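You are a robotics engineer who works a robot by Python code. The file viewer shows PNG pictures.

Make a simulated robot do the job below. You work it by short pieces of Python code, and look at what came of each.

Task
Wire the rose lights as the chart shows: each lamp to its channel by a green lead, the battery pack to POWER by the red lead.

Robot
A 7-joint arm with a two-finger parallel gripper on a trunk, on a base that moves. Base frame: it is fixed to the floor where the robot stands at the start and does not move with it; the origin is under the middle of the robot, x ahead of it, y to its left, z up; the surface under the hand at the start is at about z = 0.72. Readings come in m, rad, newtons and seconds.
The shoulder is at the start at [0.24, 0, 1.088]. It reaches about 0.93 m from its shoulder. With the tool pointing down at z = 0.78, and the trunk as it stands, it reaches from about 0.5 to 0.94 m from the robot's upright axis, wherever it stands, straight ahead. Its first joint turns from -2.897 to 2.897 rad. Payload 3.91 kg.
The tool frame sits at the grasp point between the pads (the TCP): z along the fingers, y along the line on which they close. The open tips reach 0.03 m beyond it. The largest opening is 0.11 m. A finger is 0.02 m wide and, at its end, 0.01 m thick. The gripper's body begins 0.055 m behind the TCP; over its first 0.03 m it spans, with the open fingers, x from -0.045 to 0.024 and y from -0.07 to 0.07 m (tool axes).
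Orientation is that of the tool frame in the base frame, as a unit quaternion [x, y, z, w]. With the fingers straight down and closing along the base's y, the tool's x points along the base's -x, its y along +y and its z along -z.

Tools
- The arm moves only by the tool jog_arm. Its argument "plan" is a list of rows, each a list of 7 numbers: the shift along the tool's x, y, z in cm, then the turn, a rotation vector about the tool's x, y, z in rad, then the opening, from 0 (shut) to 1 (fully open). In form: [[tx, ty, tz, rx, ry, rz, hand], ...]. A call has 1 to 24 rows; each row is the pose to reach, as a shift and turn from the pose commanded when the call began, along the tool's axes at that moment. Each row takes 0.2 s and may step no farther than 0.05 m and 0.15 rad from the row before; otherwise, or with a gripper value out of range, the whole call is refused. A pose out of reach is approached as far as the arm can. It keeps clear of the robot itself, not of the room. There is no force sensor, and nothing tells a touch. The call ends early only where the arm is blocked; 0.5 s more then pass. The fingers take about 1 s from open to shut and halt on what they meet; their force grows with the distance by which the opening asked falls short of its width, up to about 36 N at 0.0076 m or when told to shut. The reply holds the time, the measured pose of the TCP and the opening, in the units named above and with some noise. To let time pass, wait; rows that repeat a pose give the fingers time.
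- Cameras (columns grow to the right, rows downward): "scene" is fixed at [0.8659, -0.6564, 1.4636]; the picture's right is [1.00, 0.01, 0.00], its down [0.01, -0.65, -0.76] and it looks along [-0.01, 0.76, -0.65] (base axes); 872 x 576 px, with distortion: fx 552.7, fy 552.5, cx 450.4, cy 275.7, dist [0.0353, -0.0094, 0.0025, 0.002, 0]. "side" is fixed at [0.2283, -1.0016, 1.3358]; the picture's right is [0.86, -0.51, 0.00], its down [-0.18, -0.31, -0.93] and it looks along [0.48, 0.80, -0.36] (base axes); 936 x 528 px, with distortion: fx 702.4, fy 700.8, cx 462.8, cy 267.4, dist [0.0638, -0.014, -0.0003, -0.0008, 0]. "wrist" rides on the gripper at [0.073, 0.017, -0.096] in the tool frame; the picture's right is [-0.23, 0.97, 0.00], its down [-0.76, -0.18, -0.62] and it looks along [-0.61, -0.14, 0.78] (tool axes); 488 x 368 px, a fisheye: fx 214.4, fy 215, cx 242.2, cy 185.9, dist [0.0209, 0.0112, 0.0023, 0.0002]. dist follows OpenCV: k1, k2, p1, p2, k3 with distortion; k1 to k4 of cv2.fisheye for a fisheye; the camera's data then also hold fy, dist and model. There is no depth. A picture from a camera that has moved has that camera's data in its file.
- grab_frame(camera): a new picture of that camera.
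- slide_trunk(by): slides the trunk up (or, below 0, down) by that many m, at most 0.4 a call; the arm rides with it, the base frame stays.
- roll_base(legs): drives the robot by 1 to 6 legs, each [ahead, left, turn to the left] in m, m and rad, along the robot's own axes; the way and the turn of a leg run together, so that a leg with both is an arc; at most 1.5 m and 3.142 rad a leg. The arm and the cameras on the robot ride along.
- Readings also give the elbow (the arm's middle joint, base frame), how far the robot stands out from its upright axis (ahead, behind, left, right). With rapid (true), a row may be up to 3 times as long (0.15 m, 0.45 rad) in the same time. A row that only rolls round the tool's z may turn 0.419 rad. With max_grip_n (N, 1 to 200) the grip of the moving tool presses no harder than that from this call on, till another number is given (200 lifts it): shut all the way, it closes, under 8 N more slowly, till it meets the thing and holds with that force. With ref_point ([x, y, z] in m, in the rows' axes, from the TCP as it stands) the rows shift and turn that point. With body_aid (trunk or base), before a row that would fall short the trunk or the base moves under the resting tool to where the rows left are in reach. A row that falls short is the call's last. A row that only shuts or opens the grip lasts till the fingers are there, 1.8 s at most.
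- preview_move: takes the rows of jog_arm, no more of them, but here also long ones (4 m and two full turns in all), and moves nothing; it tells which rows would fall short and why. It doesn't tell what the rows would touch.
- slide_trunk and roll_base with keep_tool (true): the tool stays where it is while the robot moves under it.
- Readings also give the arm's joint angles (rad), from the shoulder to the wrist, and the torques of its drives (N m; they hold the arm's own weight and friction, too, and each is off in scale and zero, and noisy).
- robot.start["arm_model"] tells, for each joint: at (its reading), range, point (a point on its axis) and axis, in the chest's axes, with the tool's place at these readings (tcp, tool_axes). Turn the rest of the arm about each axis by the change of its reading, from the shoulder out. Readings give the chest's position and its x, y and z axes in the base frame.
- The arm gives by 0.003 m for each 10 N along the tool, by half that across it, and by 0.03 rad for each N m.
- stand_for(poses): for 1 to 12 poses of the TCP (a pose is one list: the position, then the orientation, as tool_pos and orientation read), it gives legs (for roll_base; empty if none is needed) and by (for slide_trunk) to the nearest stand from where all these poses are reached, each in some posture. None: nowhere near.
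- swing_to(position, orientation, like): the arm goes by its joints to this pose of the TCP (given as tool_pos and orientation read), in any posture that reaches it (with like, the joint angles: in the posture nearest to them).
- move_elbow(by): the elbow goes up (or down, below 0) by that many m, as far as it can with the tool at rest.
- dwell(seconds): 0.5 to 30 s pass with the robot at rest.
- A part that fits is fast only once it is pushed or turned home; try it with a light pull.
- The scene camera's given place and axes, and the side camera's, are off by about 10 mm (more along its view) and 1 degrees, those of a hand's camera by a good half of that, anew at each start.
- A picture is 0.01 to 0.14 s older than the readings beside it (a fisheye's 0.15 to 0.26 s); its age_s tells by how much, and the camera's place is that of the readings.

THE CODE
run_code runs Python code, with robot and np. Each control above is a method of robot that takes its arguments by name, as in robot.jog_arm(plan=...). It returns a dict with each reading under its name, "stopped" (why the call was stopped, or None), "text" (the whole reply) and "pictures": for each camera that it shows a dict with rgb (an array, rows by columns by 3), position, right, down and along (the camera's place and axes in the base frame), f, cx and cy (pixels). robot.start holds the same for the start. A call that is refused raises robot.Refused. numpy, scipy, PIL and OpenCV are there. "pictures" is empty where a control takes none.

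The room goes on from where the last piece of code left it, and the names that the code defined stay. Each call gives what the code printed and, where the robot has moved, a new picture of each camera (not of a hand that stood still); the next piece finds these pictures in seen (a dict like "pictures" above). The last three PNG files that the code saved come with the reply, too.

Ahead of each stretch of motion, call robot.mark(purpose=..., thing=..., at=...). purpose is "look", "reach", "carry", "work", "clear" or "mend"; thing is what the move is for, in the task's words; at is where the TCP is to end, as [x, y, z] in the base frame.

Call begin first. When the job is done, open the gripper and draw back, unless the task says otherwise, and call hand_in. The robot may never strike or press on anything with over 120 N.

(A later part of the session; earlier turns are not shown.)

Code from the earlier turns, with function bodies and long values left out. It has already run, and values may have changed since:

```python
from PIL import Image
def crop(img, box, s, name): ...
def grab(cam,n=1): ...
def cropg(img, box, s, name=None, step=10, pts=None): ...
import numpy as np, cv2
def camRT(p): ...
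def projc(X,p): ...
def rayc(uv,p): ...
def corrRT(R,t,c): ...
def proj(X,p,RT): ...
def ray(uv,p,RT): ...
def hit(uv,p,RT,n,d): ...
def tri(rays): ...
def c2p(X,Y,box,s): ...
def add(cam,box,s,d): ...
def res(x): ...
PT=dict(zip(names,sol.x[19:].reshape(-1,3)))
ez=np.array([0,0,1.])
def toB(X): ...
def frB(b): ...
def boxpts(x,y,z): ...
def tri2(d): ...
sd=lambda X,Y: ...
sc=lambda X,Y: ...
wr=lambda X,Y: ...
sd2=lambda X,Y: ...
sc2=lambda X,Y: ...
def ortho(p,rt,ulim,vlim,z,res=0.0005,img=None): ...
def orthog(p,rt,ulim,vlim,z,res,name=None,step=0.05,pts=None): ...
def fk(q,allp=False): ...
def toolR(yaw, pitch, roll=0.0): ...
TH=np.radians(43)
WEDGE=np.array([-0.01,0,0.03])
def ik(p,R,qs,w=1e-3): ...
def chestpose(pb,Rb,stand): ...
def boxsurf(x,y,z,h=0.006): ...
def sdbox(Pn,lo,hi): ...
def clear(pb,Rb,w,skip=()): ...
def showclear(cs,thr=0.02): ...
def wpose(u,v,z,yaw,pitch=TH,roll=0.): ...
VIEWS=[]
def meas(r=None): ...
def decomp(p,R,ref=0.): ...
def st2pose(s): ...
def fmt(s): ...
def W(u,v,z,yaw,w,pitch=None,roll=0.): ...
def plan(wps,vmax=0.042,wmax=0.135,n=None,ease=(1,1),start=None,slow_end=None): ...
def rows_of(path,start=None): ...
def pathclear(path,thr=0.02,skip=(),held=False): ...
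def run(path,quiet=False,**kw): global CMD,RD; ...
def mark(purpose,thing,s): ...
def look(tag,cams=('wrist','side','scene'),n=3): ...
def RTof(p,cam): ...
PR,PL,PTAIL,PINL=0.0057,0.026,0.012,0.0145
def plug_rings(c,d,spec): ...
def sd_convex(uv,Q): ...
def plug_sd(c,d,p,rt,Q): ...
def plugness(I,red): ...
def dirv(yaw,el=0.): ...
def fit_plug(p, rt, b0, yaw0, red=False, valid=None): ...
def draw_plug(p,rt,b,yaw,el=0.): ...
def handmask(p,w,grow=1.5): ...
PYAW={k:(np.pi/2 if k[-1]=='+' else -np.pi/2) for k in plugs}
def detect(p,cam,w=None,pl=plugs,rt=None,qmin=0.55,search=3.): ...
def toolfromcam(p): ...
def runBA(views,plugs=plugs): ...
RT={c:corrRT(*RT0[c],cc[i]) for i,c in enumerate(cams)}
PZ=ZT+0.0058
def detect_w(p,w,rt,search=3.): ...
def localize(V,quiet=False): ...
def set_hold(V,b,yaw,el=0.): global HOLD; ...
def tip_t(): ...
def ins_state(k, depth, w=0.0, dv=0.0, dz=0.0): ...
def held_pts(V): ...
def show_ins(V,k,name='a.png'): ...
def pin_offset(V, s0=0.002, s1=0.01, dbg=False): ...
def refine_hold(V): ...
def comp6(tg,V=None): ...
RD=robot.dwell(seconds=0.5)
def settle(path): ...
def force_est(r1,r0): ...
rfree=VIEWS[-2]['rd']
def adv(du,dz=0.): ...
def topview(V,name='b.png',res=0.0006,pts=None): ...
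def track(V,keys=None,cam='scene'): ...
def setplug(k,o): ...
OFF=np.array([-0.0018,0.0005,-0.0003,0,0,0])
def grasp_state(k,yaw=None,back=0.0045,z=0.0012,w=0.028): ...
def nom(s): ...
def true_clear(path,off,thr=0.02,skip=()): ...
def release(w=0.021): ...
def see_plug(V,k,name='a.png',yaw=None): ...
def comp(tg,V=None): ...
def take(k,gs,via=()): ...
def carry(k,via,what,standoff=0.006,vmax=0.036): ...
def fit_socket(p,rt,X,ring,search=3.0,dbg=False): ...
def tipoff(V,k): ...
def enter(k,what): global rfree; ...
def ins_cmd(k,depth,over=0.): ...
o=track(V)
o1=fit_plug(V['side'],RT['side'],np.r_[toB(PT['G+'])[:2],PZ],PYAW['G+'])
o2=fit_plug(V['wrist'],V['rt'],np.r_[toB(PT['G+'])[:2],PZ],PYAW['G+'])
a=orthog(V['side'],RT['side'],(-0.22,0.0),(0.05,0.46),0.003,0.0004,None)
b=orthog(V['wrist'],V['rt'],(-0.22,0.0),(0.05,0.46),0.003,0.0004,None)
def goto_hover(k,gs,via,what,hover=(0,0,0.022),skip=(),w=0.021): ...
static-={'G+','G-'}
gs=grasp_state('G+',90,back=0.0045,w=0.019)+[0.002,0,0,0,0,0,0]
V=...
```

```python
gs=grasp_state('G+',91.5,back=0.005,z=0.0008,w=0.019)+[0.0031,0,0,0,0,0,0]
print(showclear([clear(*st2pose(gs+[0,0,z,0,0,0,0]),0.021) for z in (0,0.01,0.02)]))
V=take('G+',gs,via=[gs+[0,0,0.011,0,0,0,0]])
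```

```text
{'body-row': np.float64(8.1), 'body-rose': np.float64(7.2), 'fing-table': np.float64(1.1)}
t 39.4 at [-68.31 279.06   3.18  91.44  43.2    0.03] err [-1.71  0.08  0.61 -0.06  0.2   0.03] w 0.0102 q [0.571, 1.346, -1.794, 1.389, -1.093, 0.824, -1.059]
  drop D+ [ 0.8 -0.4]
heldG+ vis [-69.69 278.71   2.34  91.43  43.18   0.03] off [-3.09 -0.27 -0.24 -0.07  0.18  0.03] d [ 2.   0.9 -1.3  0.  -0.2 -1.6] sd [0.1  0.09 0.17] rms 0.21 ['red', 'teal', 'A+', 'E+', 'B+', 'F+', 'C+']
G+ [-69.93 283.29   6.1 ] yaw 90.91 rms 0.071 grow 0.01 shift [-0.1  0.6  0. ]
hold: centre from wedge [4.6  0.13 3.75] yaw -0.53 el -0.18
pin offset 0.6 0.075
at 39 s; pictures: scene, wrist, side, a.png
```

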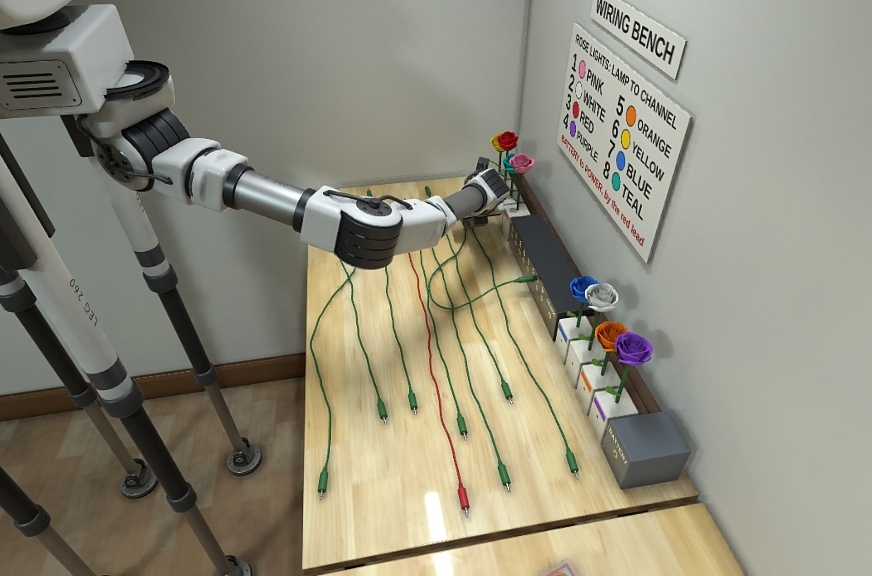

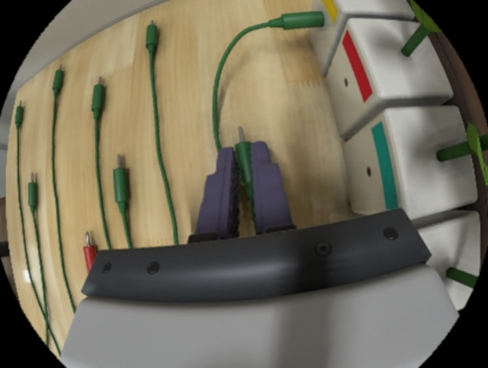

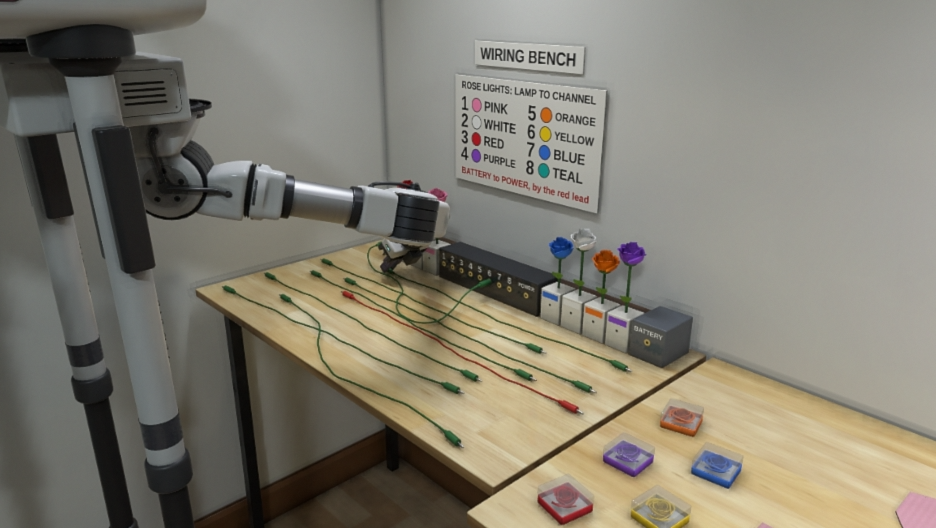

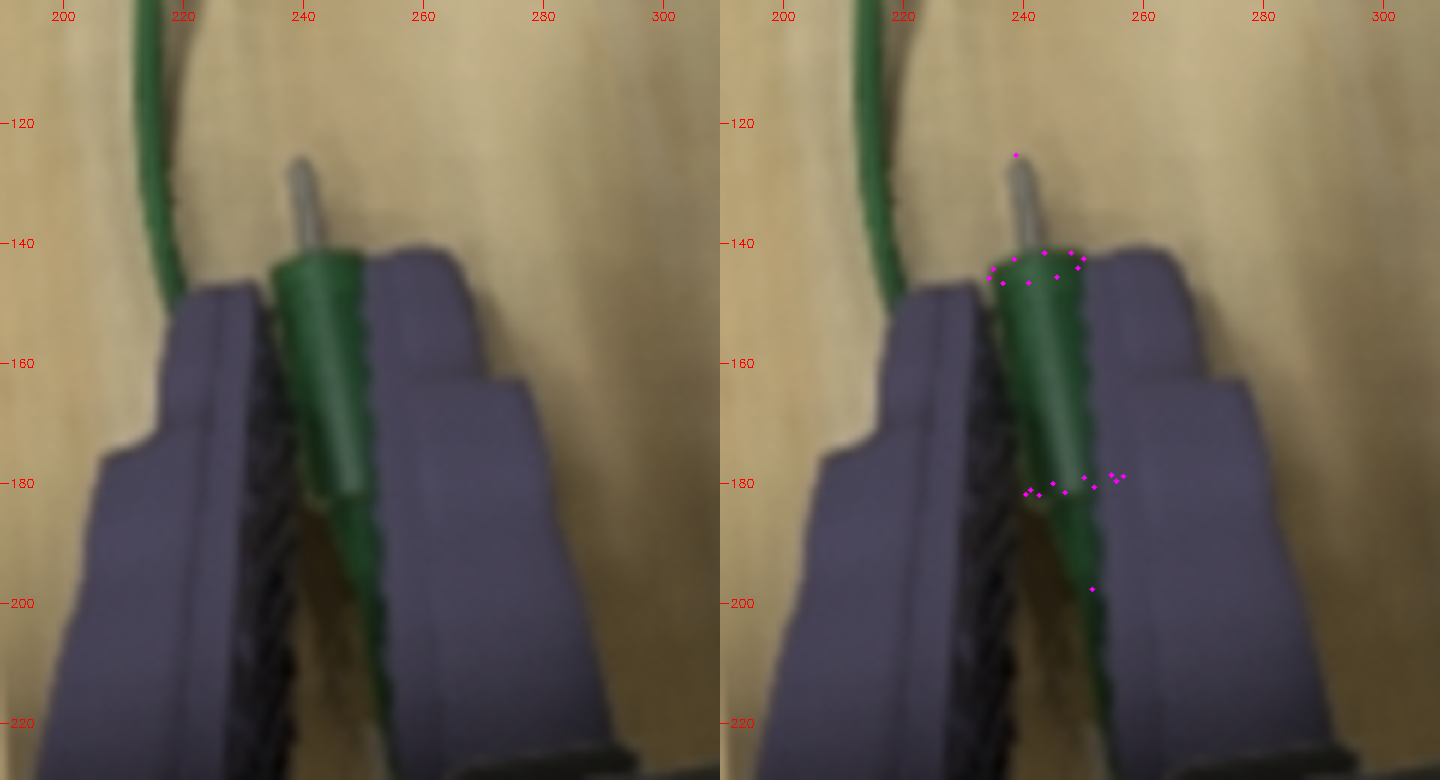

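```python
def shift_hold(V,o):
    d=V['R']@HOLD['d']; l=np.cross(ez,d); l/=np.linalg.norm(l); l=V['R'].T@l
    HOLD['c']=HOLD['c']+l*o*0.4; dd=HOLD['d']+l*o*0.6/(PL/2+0.006); HOLD['d']=dd/np.linalg.norm(dd)
shift_hold(V,-0.0003)
def refine_hold(V):
    o,q=pin_offset(V)
    if q>0.02 and abs(o)<0.0012: shift_hold(V,0.55*o)
    print('pin offset',round(o*1e3,2),round(q,3))
OFF=np.array([-0.0023,-0.0003,-0.0004,0,0,0])
V=carry('c4',[W(-0.071,0.275,0.022,84,0),W(-0.075,0.245,0.045,48,0),W(-0.072,0.14,0.046,8,0),W(-0.056,0.074,0.039,0,0)],'green lead plug to channel 4')
```

```text
18 {'body-row': 8.7, 'body-rose': 7.8, 'fing-table': 2.2}
t 43.4 at [-36.67  65.17  37.38   0.35  43.18   0.  ] err [-0.85  0.59  0.94  0.37 -0.    0.  ] w 0.0101 q [0.93, 1.442, -1.892, 1.944, -2.578, 1.049, 1.368]
prec4 vis [-38.48  65.43  36.16   0.33  43.04   0.02] off [-2.66  0.85 -0.27  0.35 -0.14  0.02] d [-1.   3.2  0.2 -0.2  1.1 -1.1] sd [0.09 0.1  0.16] rms 0.13 ['red', 'teal', 'pink', 'power', 'c1', 'c2', 'c3', 'c4', 'c5', 'c7', 'c8', 'F+']
tip - socket (mm) [-6.35  1.34  0.05]
pin [0.0001 0.0848]
at 43 s; pictures: scene, wrist, side, a.png, b.png
```

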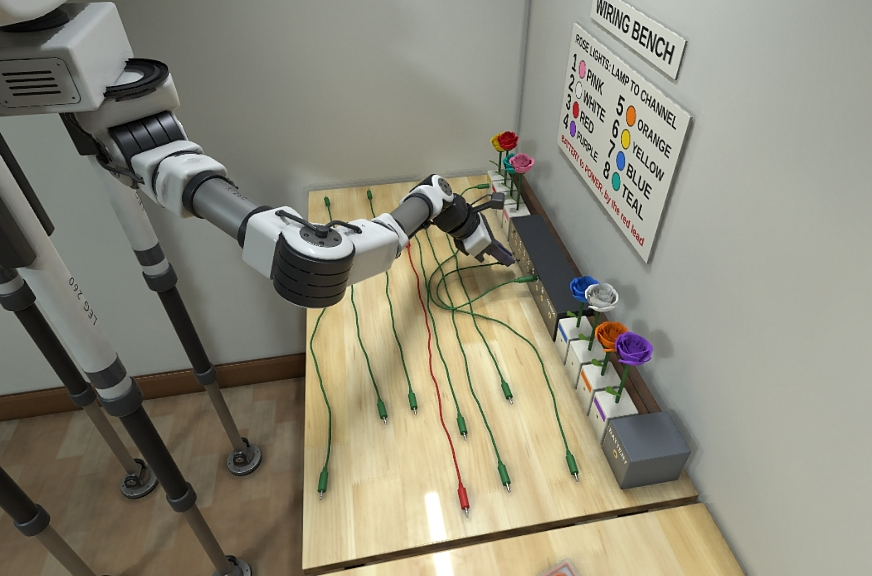

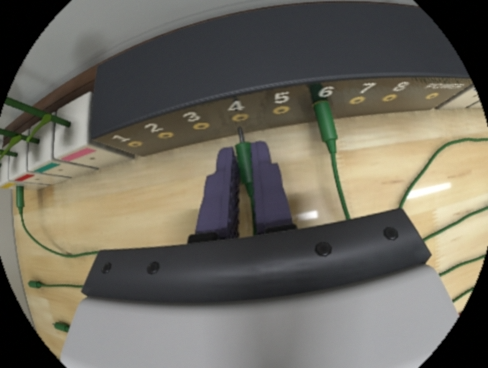

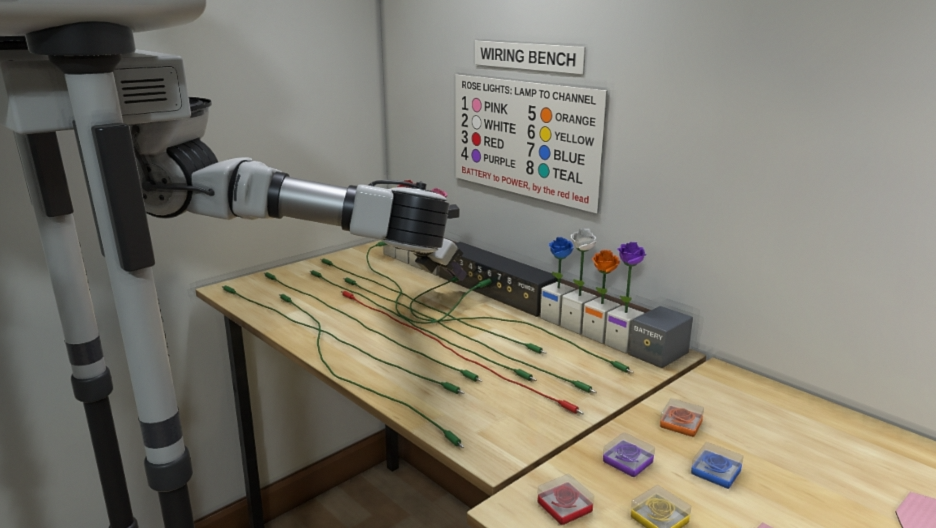

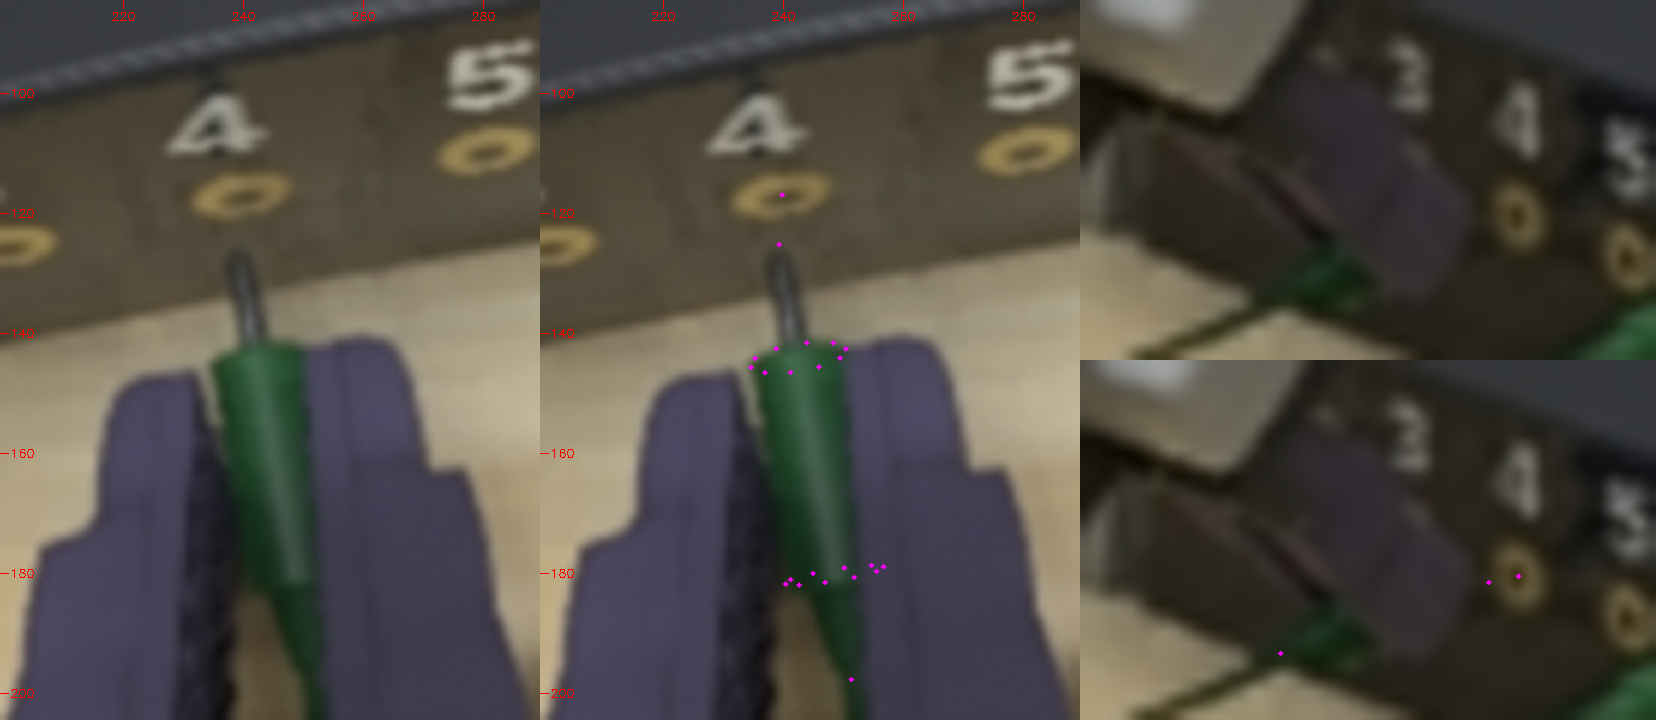

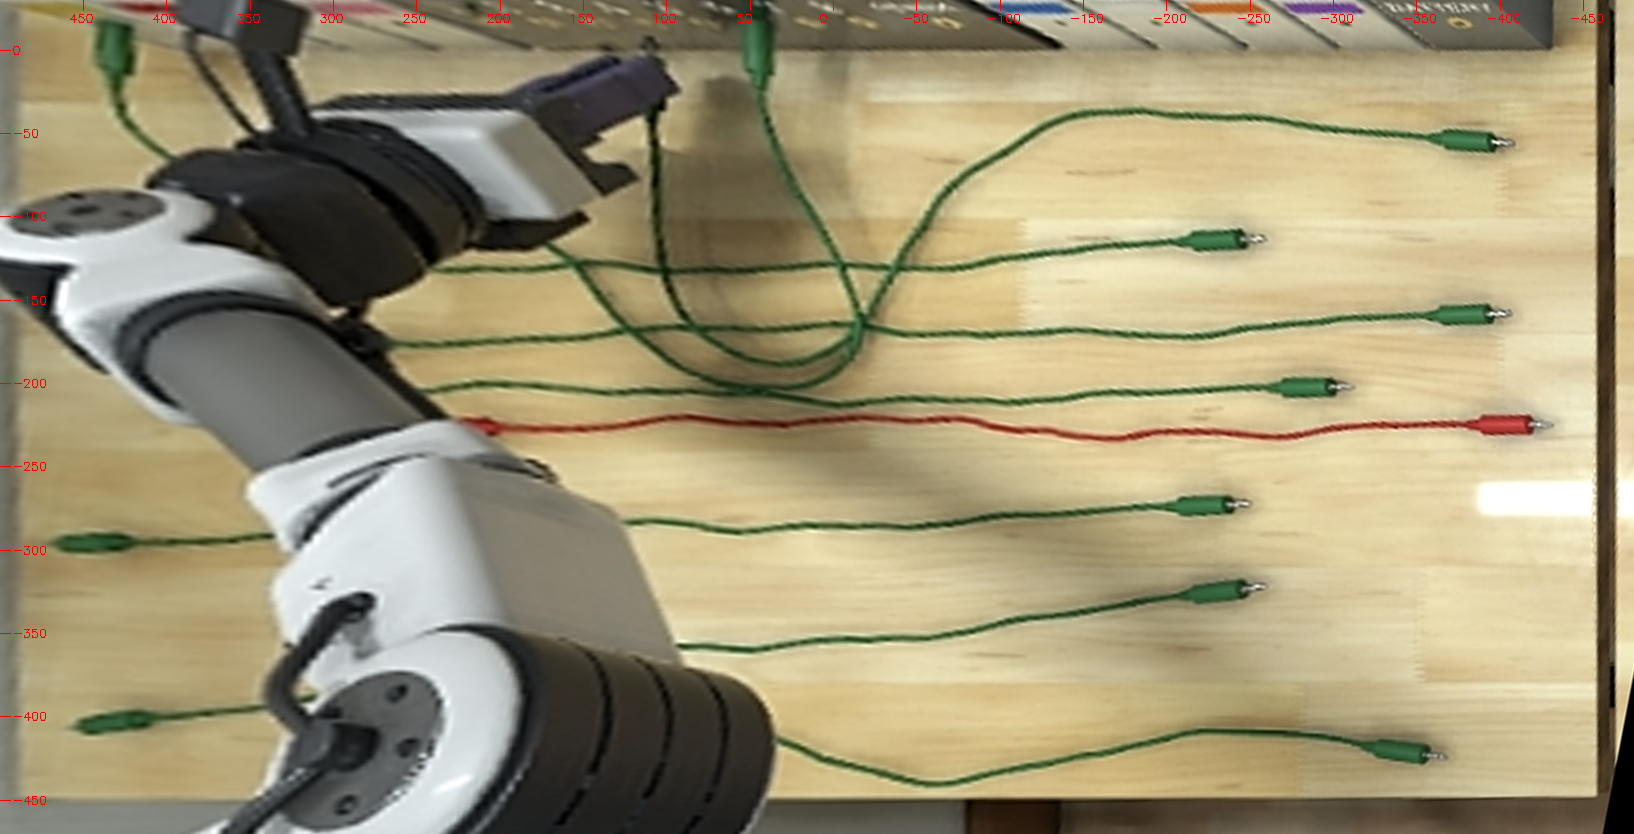

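```python
HOME=0.0142
def press_pull(k):
    path=[ins_cmd(k,0.0085),ins_cmd(k,0.012),ins_cmd(k,HOME,0.0005),ins_cmd(k,HOME,0.003),ins_cmd(k,HOME,0.0045),ins_cmd(k,HOME,0.0046)]
    run(path,quiet=True); f=force_est(RD,rfree); r1=RD; print('press force',f)
    V=localize(look('home'+k,cams=('wrist',),n=2),quiet=True); print('home depth',np.round(tipoff(V,k)*1e3,2)); d1=tipoff(V,k)[0]
    if d1<0.0132: V['side']=grab('side'); show_ins(V,k); raise RuntimeError('not home')
    run([ins_cmd(k,HOME,0.0012),ins_cmd(k,HOME,-0.0016),ins_cmd(k,HOME,-0.0025),ins_cmd(k,HOME,-0.0026)],quiet=True); print('pull force',force_est(RD,rfree))
    V=localize(look('pull'+k,n=3),quiet=True); show_ins(V,k); print('moved under pull',round((tipoff(V,k)[0]-d1)*1e3,2),'off',fmt(V['off']-HOLD['off']))
    topview(V); return V
def plug_in(k,what):
    V=enter(k,what); t=tipoff(V,k)
    if t[0]<0.003: raise RuntimeError('did not enter')
    return press_pull(k)
V=plug_in('c4','green lead plug into channel 4'); o=track(V,['G-','F-','E-','F+'])
```

```text
t 45.0 at [-26.41  62.93  36.32  -0.16  42.92  -0.02] err [-2.45 -0.5   0.01  0.21 -0.4   0.  ] w 0.0101 q [0.915, 1.44, -1.881, 1.908, -2.56, 1.038, 1.354]
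inc4 vis [-28.22  64.02  36.53  -0.12  42.71   0.02] off [-4.26  0.59  0.22  0.24 -0.61  0.04] d [-1.   6.2 -1.2 -0.8 -0.3 -1.6] sd [0.09 0.11 0.14] rms 0.11 ['teal', 'pink', 'power', 'c1', 'c2', 'c3', 'c5', 'c7', 'c8', 'F+']
tip - socket (mm) [ 3.93 -0.32  0.23]
force [ 2.2 -1.3  1.5]
press force [13.3 -0.3 -1.6]
home depth [14.2   0.23 -0.7 ]
pull force [-5.6 -1.7  2.7]
tip - socket (mm) [14.2   0.21 -0.37]
moved under pull 0.0 off [ 2.59  0.3  -1.15 -0.18 -0.14 -0.19]
G- moved [-0.9 -3.7] yaw -94.7 rms 0.075
F+ moved [ 0.5 -8.7] yaw 89.4 rms 0.234
at 47 s; pictures: scene, wrist, side, a.png, b.png
```

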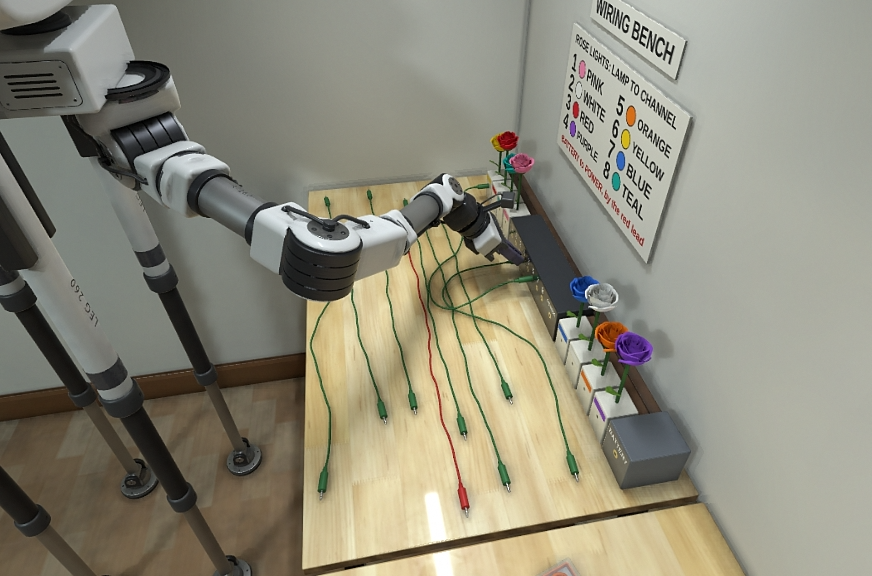

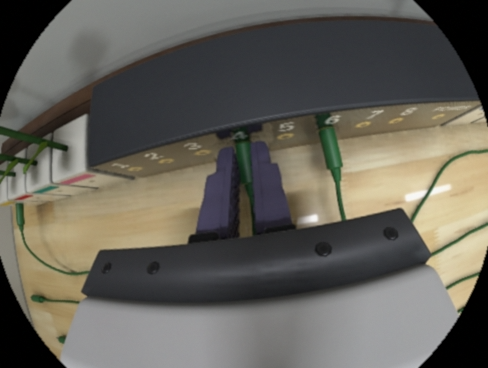

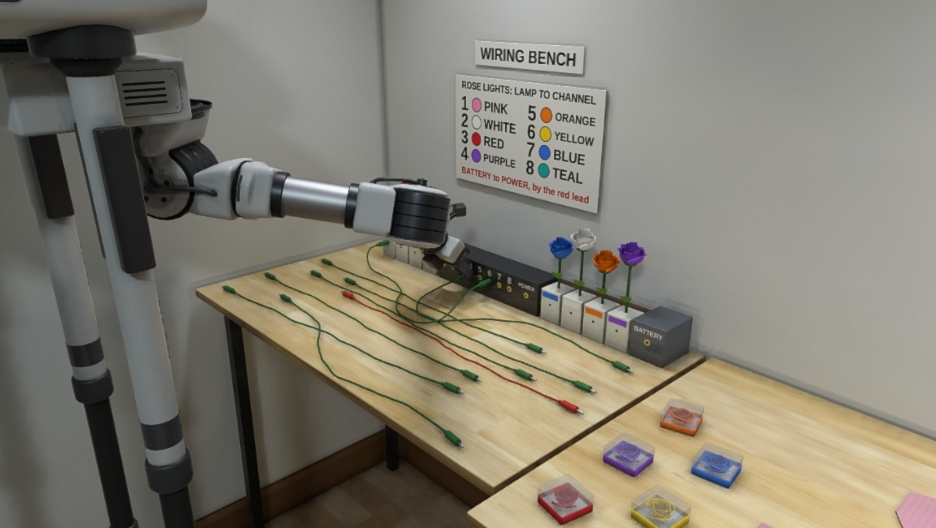

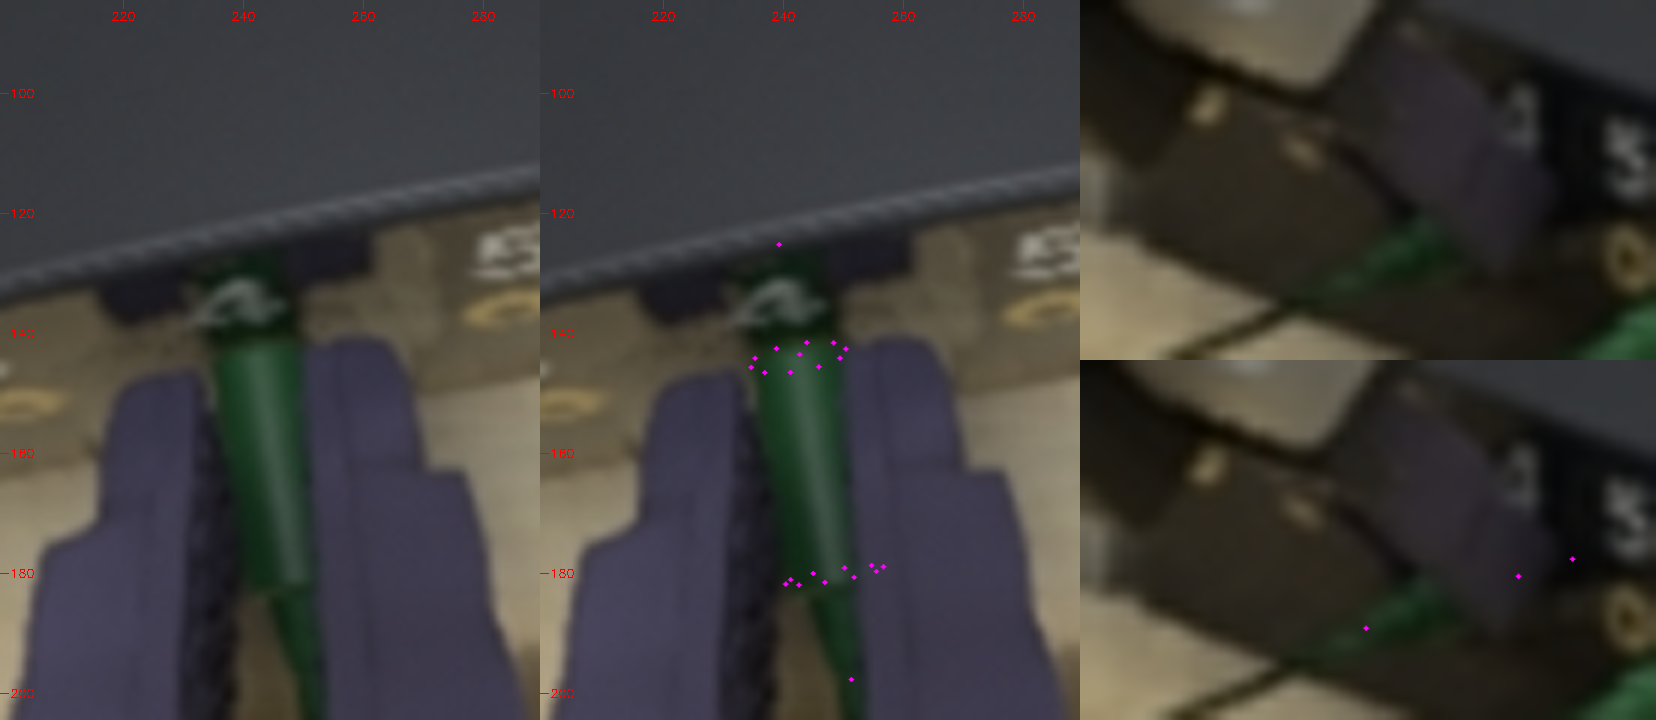

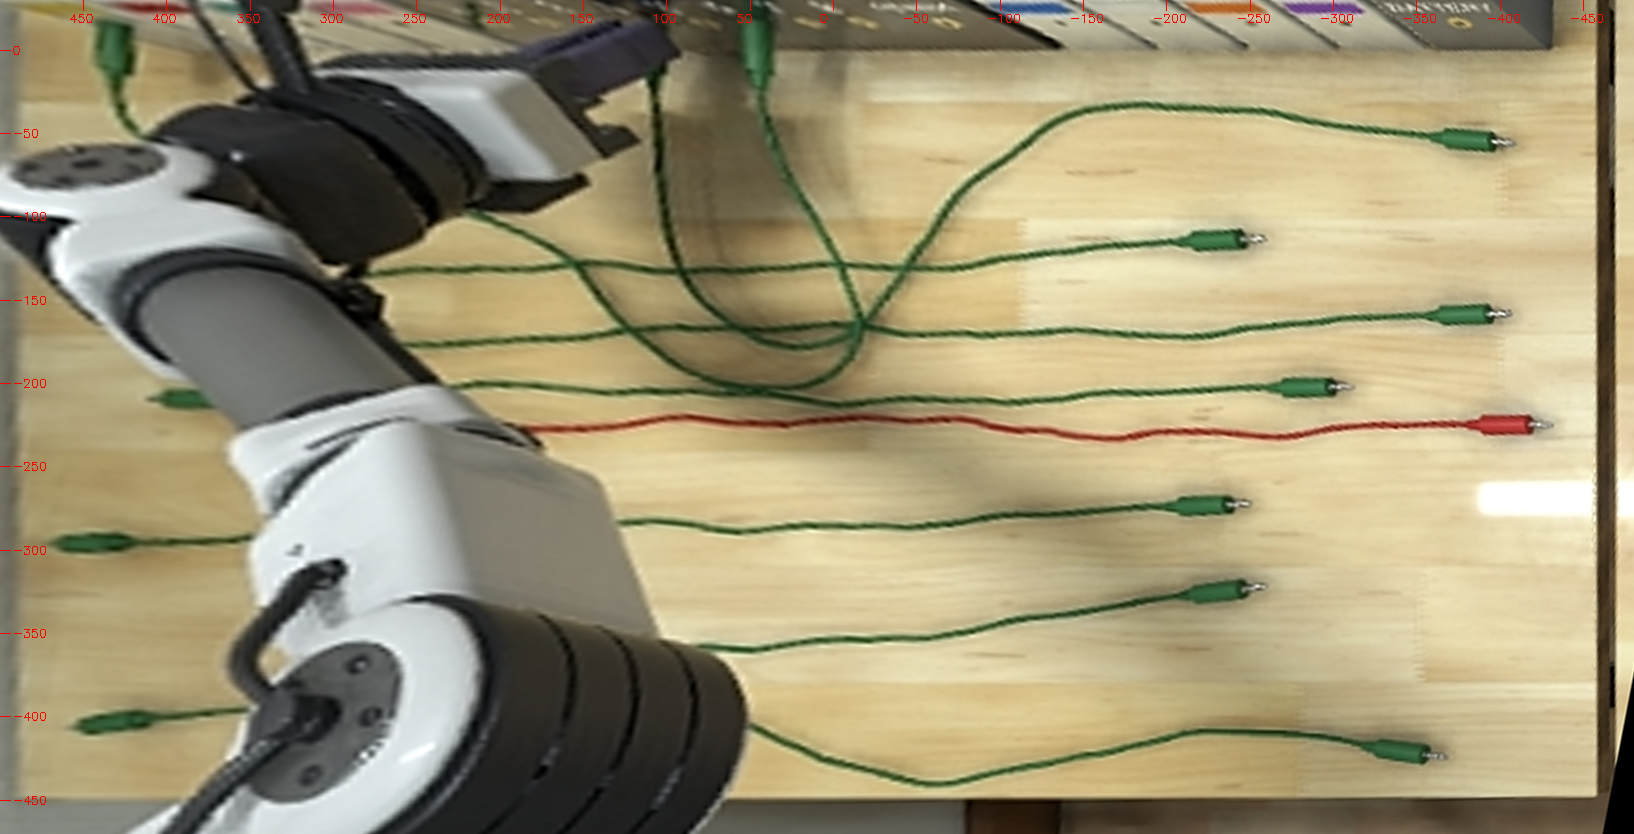

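```python
setplug('G-',o['G-'])
gs=grasp_state('G-',-70,back=0.004,w=0.026); print(fmt(gs),showclear([clear(*st2pose(gs+[0,0,z,0,0,0,0]),0.028) for z in (0,0.01,0.02)]))
V=goto_hover('G-',gs,[W(-0.08,0.0,0.09,-10,0.022),W(-0.088,-0.26,0.075,-58,0.026),W(-0.072,-0.36,0.045,-69,0.026)],'second green lead, other plug',hover=(-0.006,0.002,0.022),skip=('c4',))
```

```text
[ -56.29 -379.04    1.5   -70.     43.      0.  ] {'body-row': np.float64(16.6), 'body-rose': np.float64(11.9), 'fing-table': np.float64(1.5)}
16 {'fing-row': 5.5}
t 51.7 at [ -59.51 -376.79   23.71  -69.76   42.86   -0.02] err [ 0.48 -0.05 -0.19  0.24 -0.14 -0.02] w 0.0258 q [1.18, 1.405, -1.815, 1.353, -2.466, 1.281, 1.662]
hoverG- vis [ -62.28 -376.35   21.85  -70.04   43.02   -0.12] off [-2.29  0.39 -2.06 -0.04  0.02 -0.12] d [-0.2  1.8 -3.6 -0.9  0.3 -1.1] sd [0.2  0.13 0.18] rms 0.23 ['purple', 'battery', 'E-', 'R-']
G- [ -54.83 -383.59    6.1 ] yaw -94.88 rms 0.066 grow -0.06 shift [ 0.1 -0.8  0. ]
at 52 s; pictures: scene, wrist, side, a.png, b.png
```

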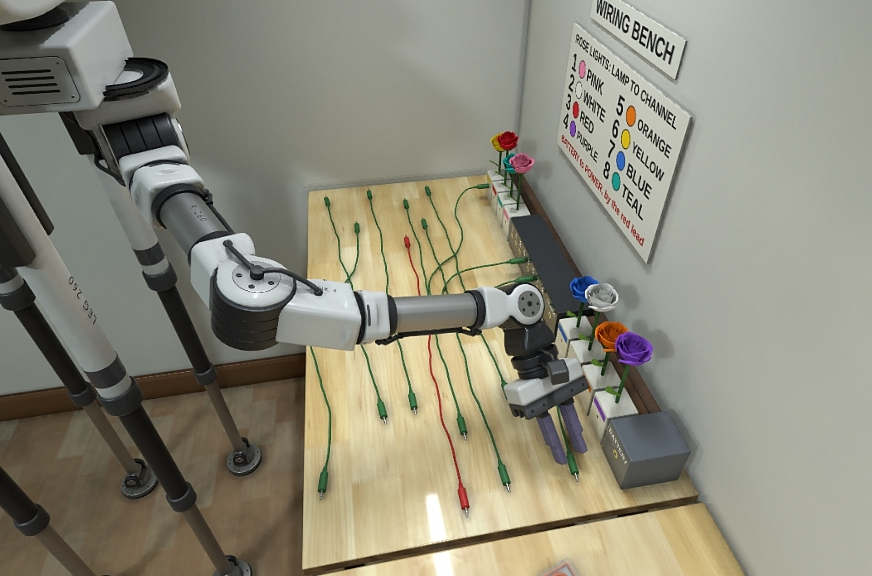

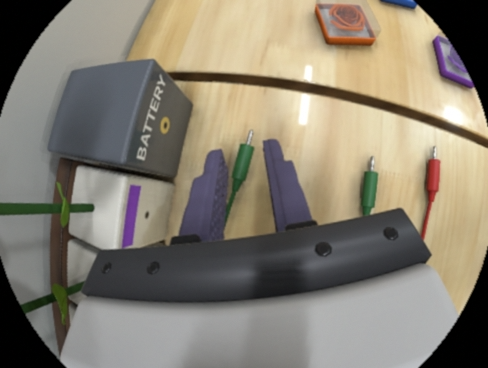

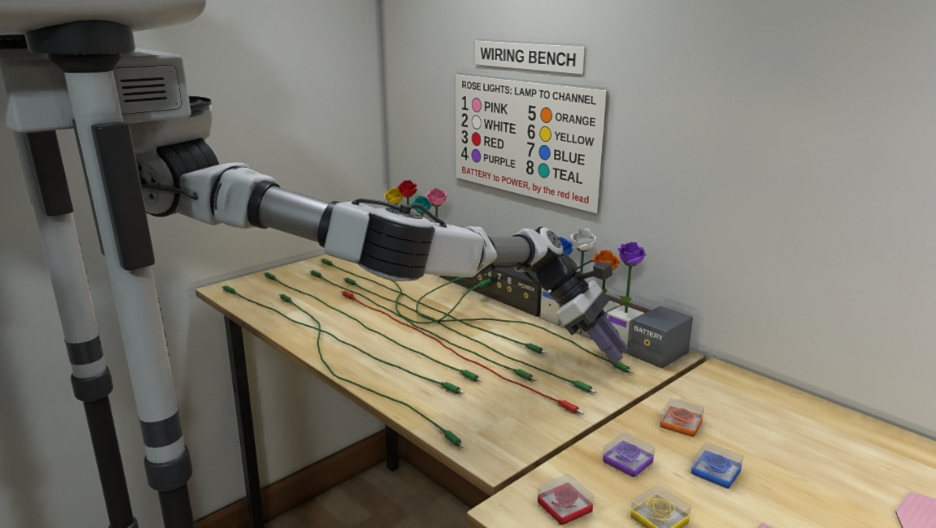

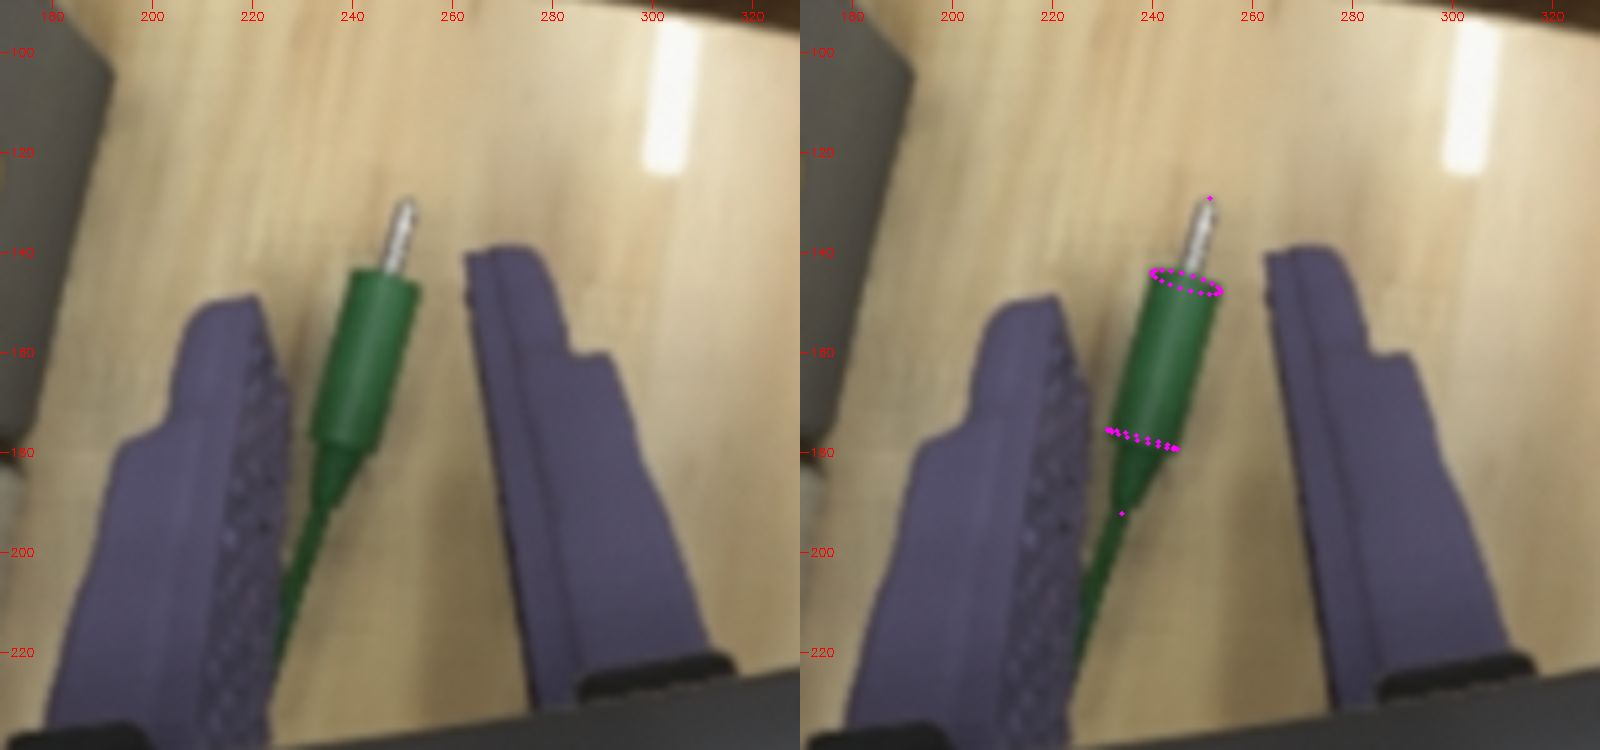

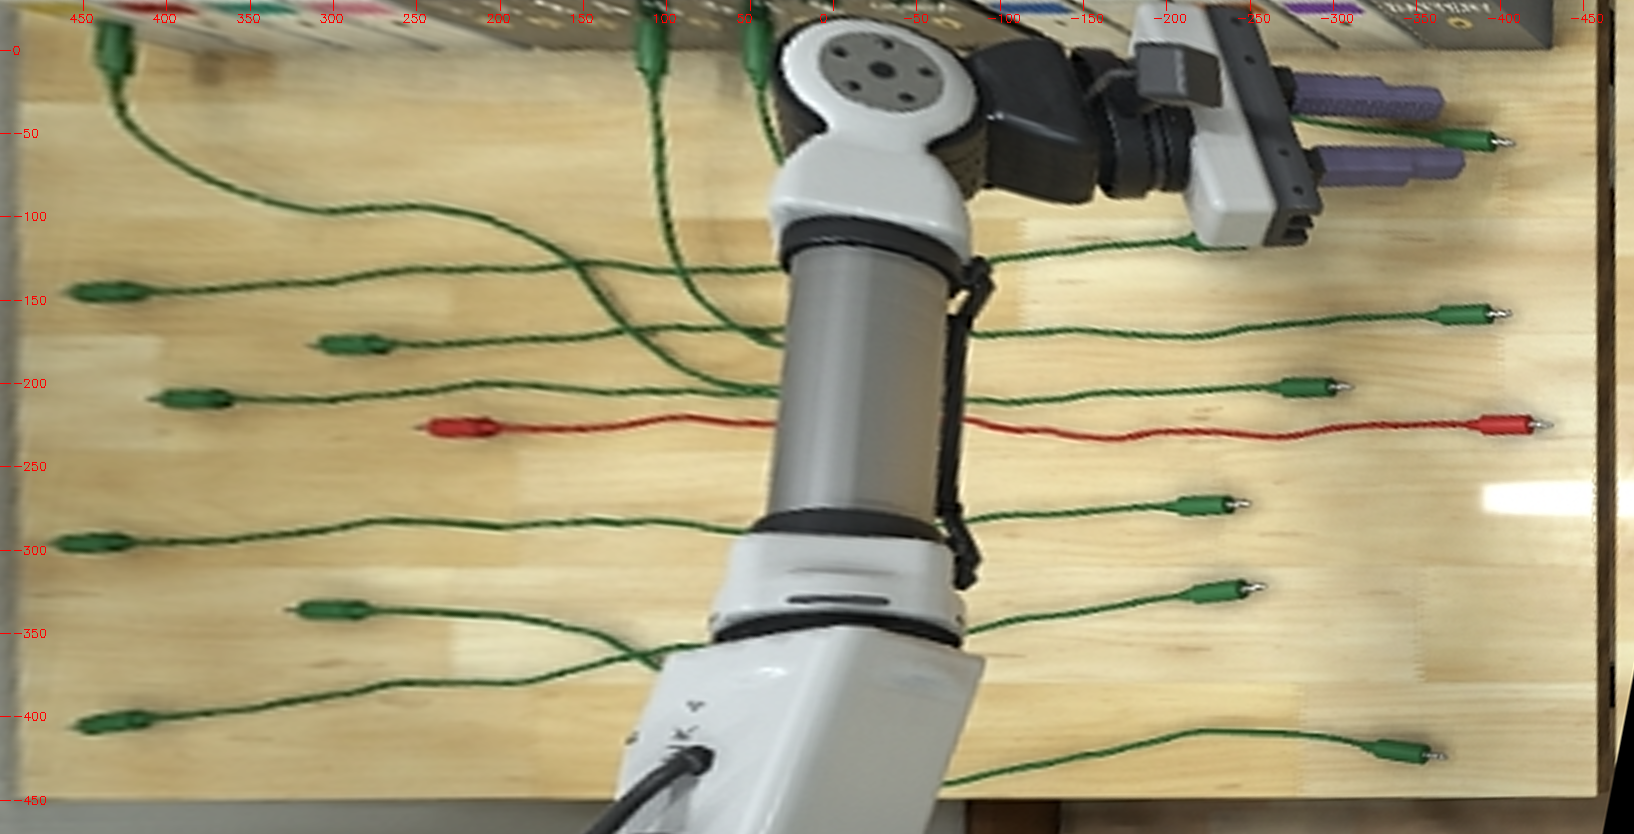

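```python
gs=grasp_state('G-',-70,back=0.0038,z=0.0004,w=0.026)
V=take('G-',gs)
import shutil; shutil.copy('a.png','c.png')
def hold_ok():
    rel=toolR(0,TH)@(HOLD['c']-WEDGE); dd=toolR(0,TH)@HOLD['d']
    ok=0.002<rel[0]<0.0095 and abs(rel[1])<0.001 and 0.003<rel[2]<0.007 and abs(dd[1])<0.06 and 0.009<RD['width']<0.012
    if not ok: raise RuntimeError('check the hold')
hold_ok()
V=carry('purple',[W(-0.058,-0.376,0.02,-62,0),W(-0.055,-0.36,0.037,-28,0),W(-0.047,-0.337,0.037,-3,0)],'green lead plug to the purple lamp',vmax=0.03)
```

```text
t 53.4 at [ -55.09 -380.73    4.04  -69.92   43.02   -0.01] err [-1.25 -0.32  1.29  0.08  0.02 -0.01] w 0.0103 q [1.152, 1.374, -1.827, 1.29, -2.485, 1.244, 1.662]
heldG- vis [ -56.65 -380.12    2.01  -69.88   43.     -0.1 ] off [-2.81  0.29 -0.75  0.12 -0.   -0.1 ] d [-1.   2.  -2.2 -2.2 -0.5 -0.9] sd [0.17 0.09 0.18] rms 0.02 ['purple', 'battery', 'R-']
G- [ -54.74 -385.81    6.1 ] yaw -71.78 rms 0.057 grow 0.3 shift [ 0.5 -1.9  0. ]
hold: centre from wedge [ 6.   -0.16  4.1 ] yaw -1.9 el -0.0
pin offset 0.14 0.105
14 {'body-rose': 12.8, 'fing-table': 2.4}
t 57.4 at [ -37.83 -331.58   36.54    1.71   43.     -0.02] err [-0.56 -0.53  0.43 -0.06  0.   -0.02] w 0.0103 q [1.384, 1.557, -1.963, 1.403, -1.503, 0.431, -0.023]
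  drop c7 [-1.3  0.1]
prepurple vis [ -39.51 -331.52   35.51    1.72   42.97   -0.16] off [-2.24 -0.47 -0.59 -0.04 -0.03 -0.16] d [-0.7  0.8  0.1 -0.5 -0.5 -1. ] sd [0.15 0.11 0.29] rms 0.16 ['blue', 'white', 'orange', 'purple', 'battery', 'power', 'c8']
tip - socket (mm) [-5.94 -0.18 -0.21]
pin [0.0001 0.0859]
at 57 s; pictures: scene, wrist, side, c.png, a.png, b.png
```

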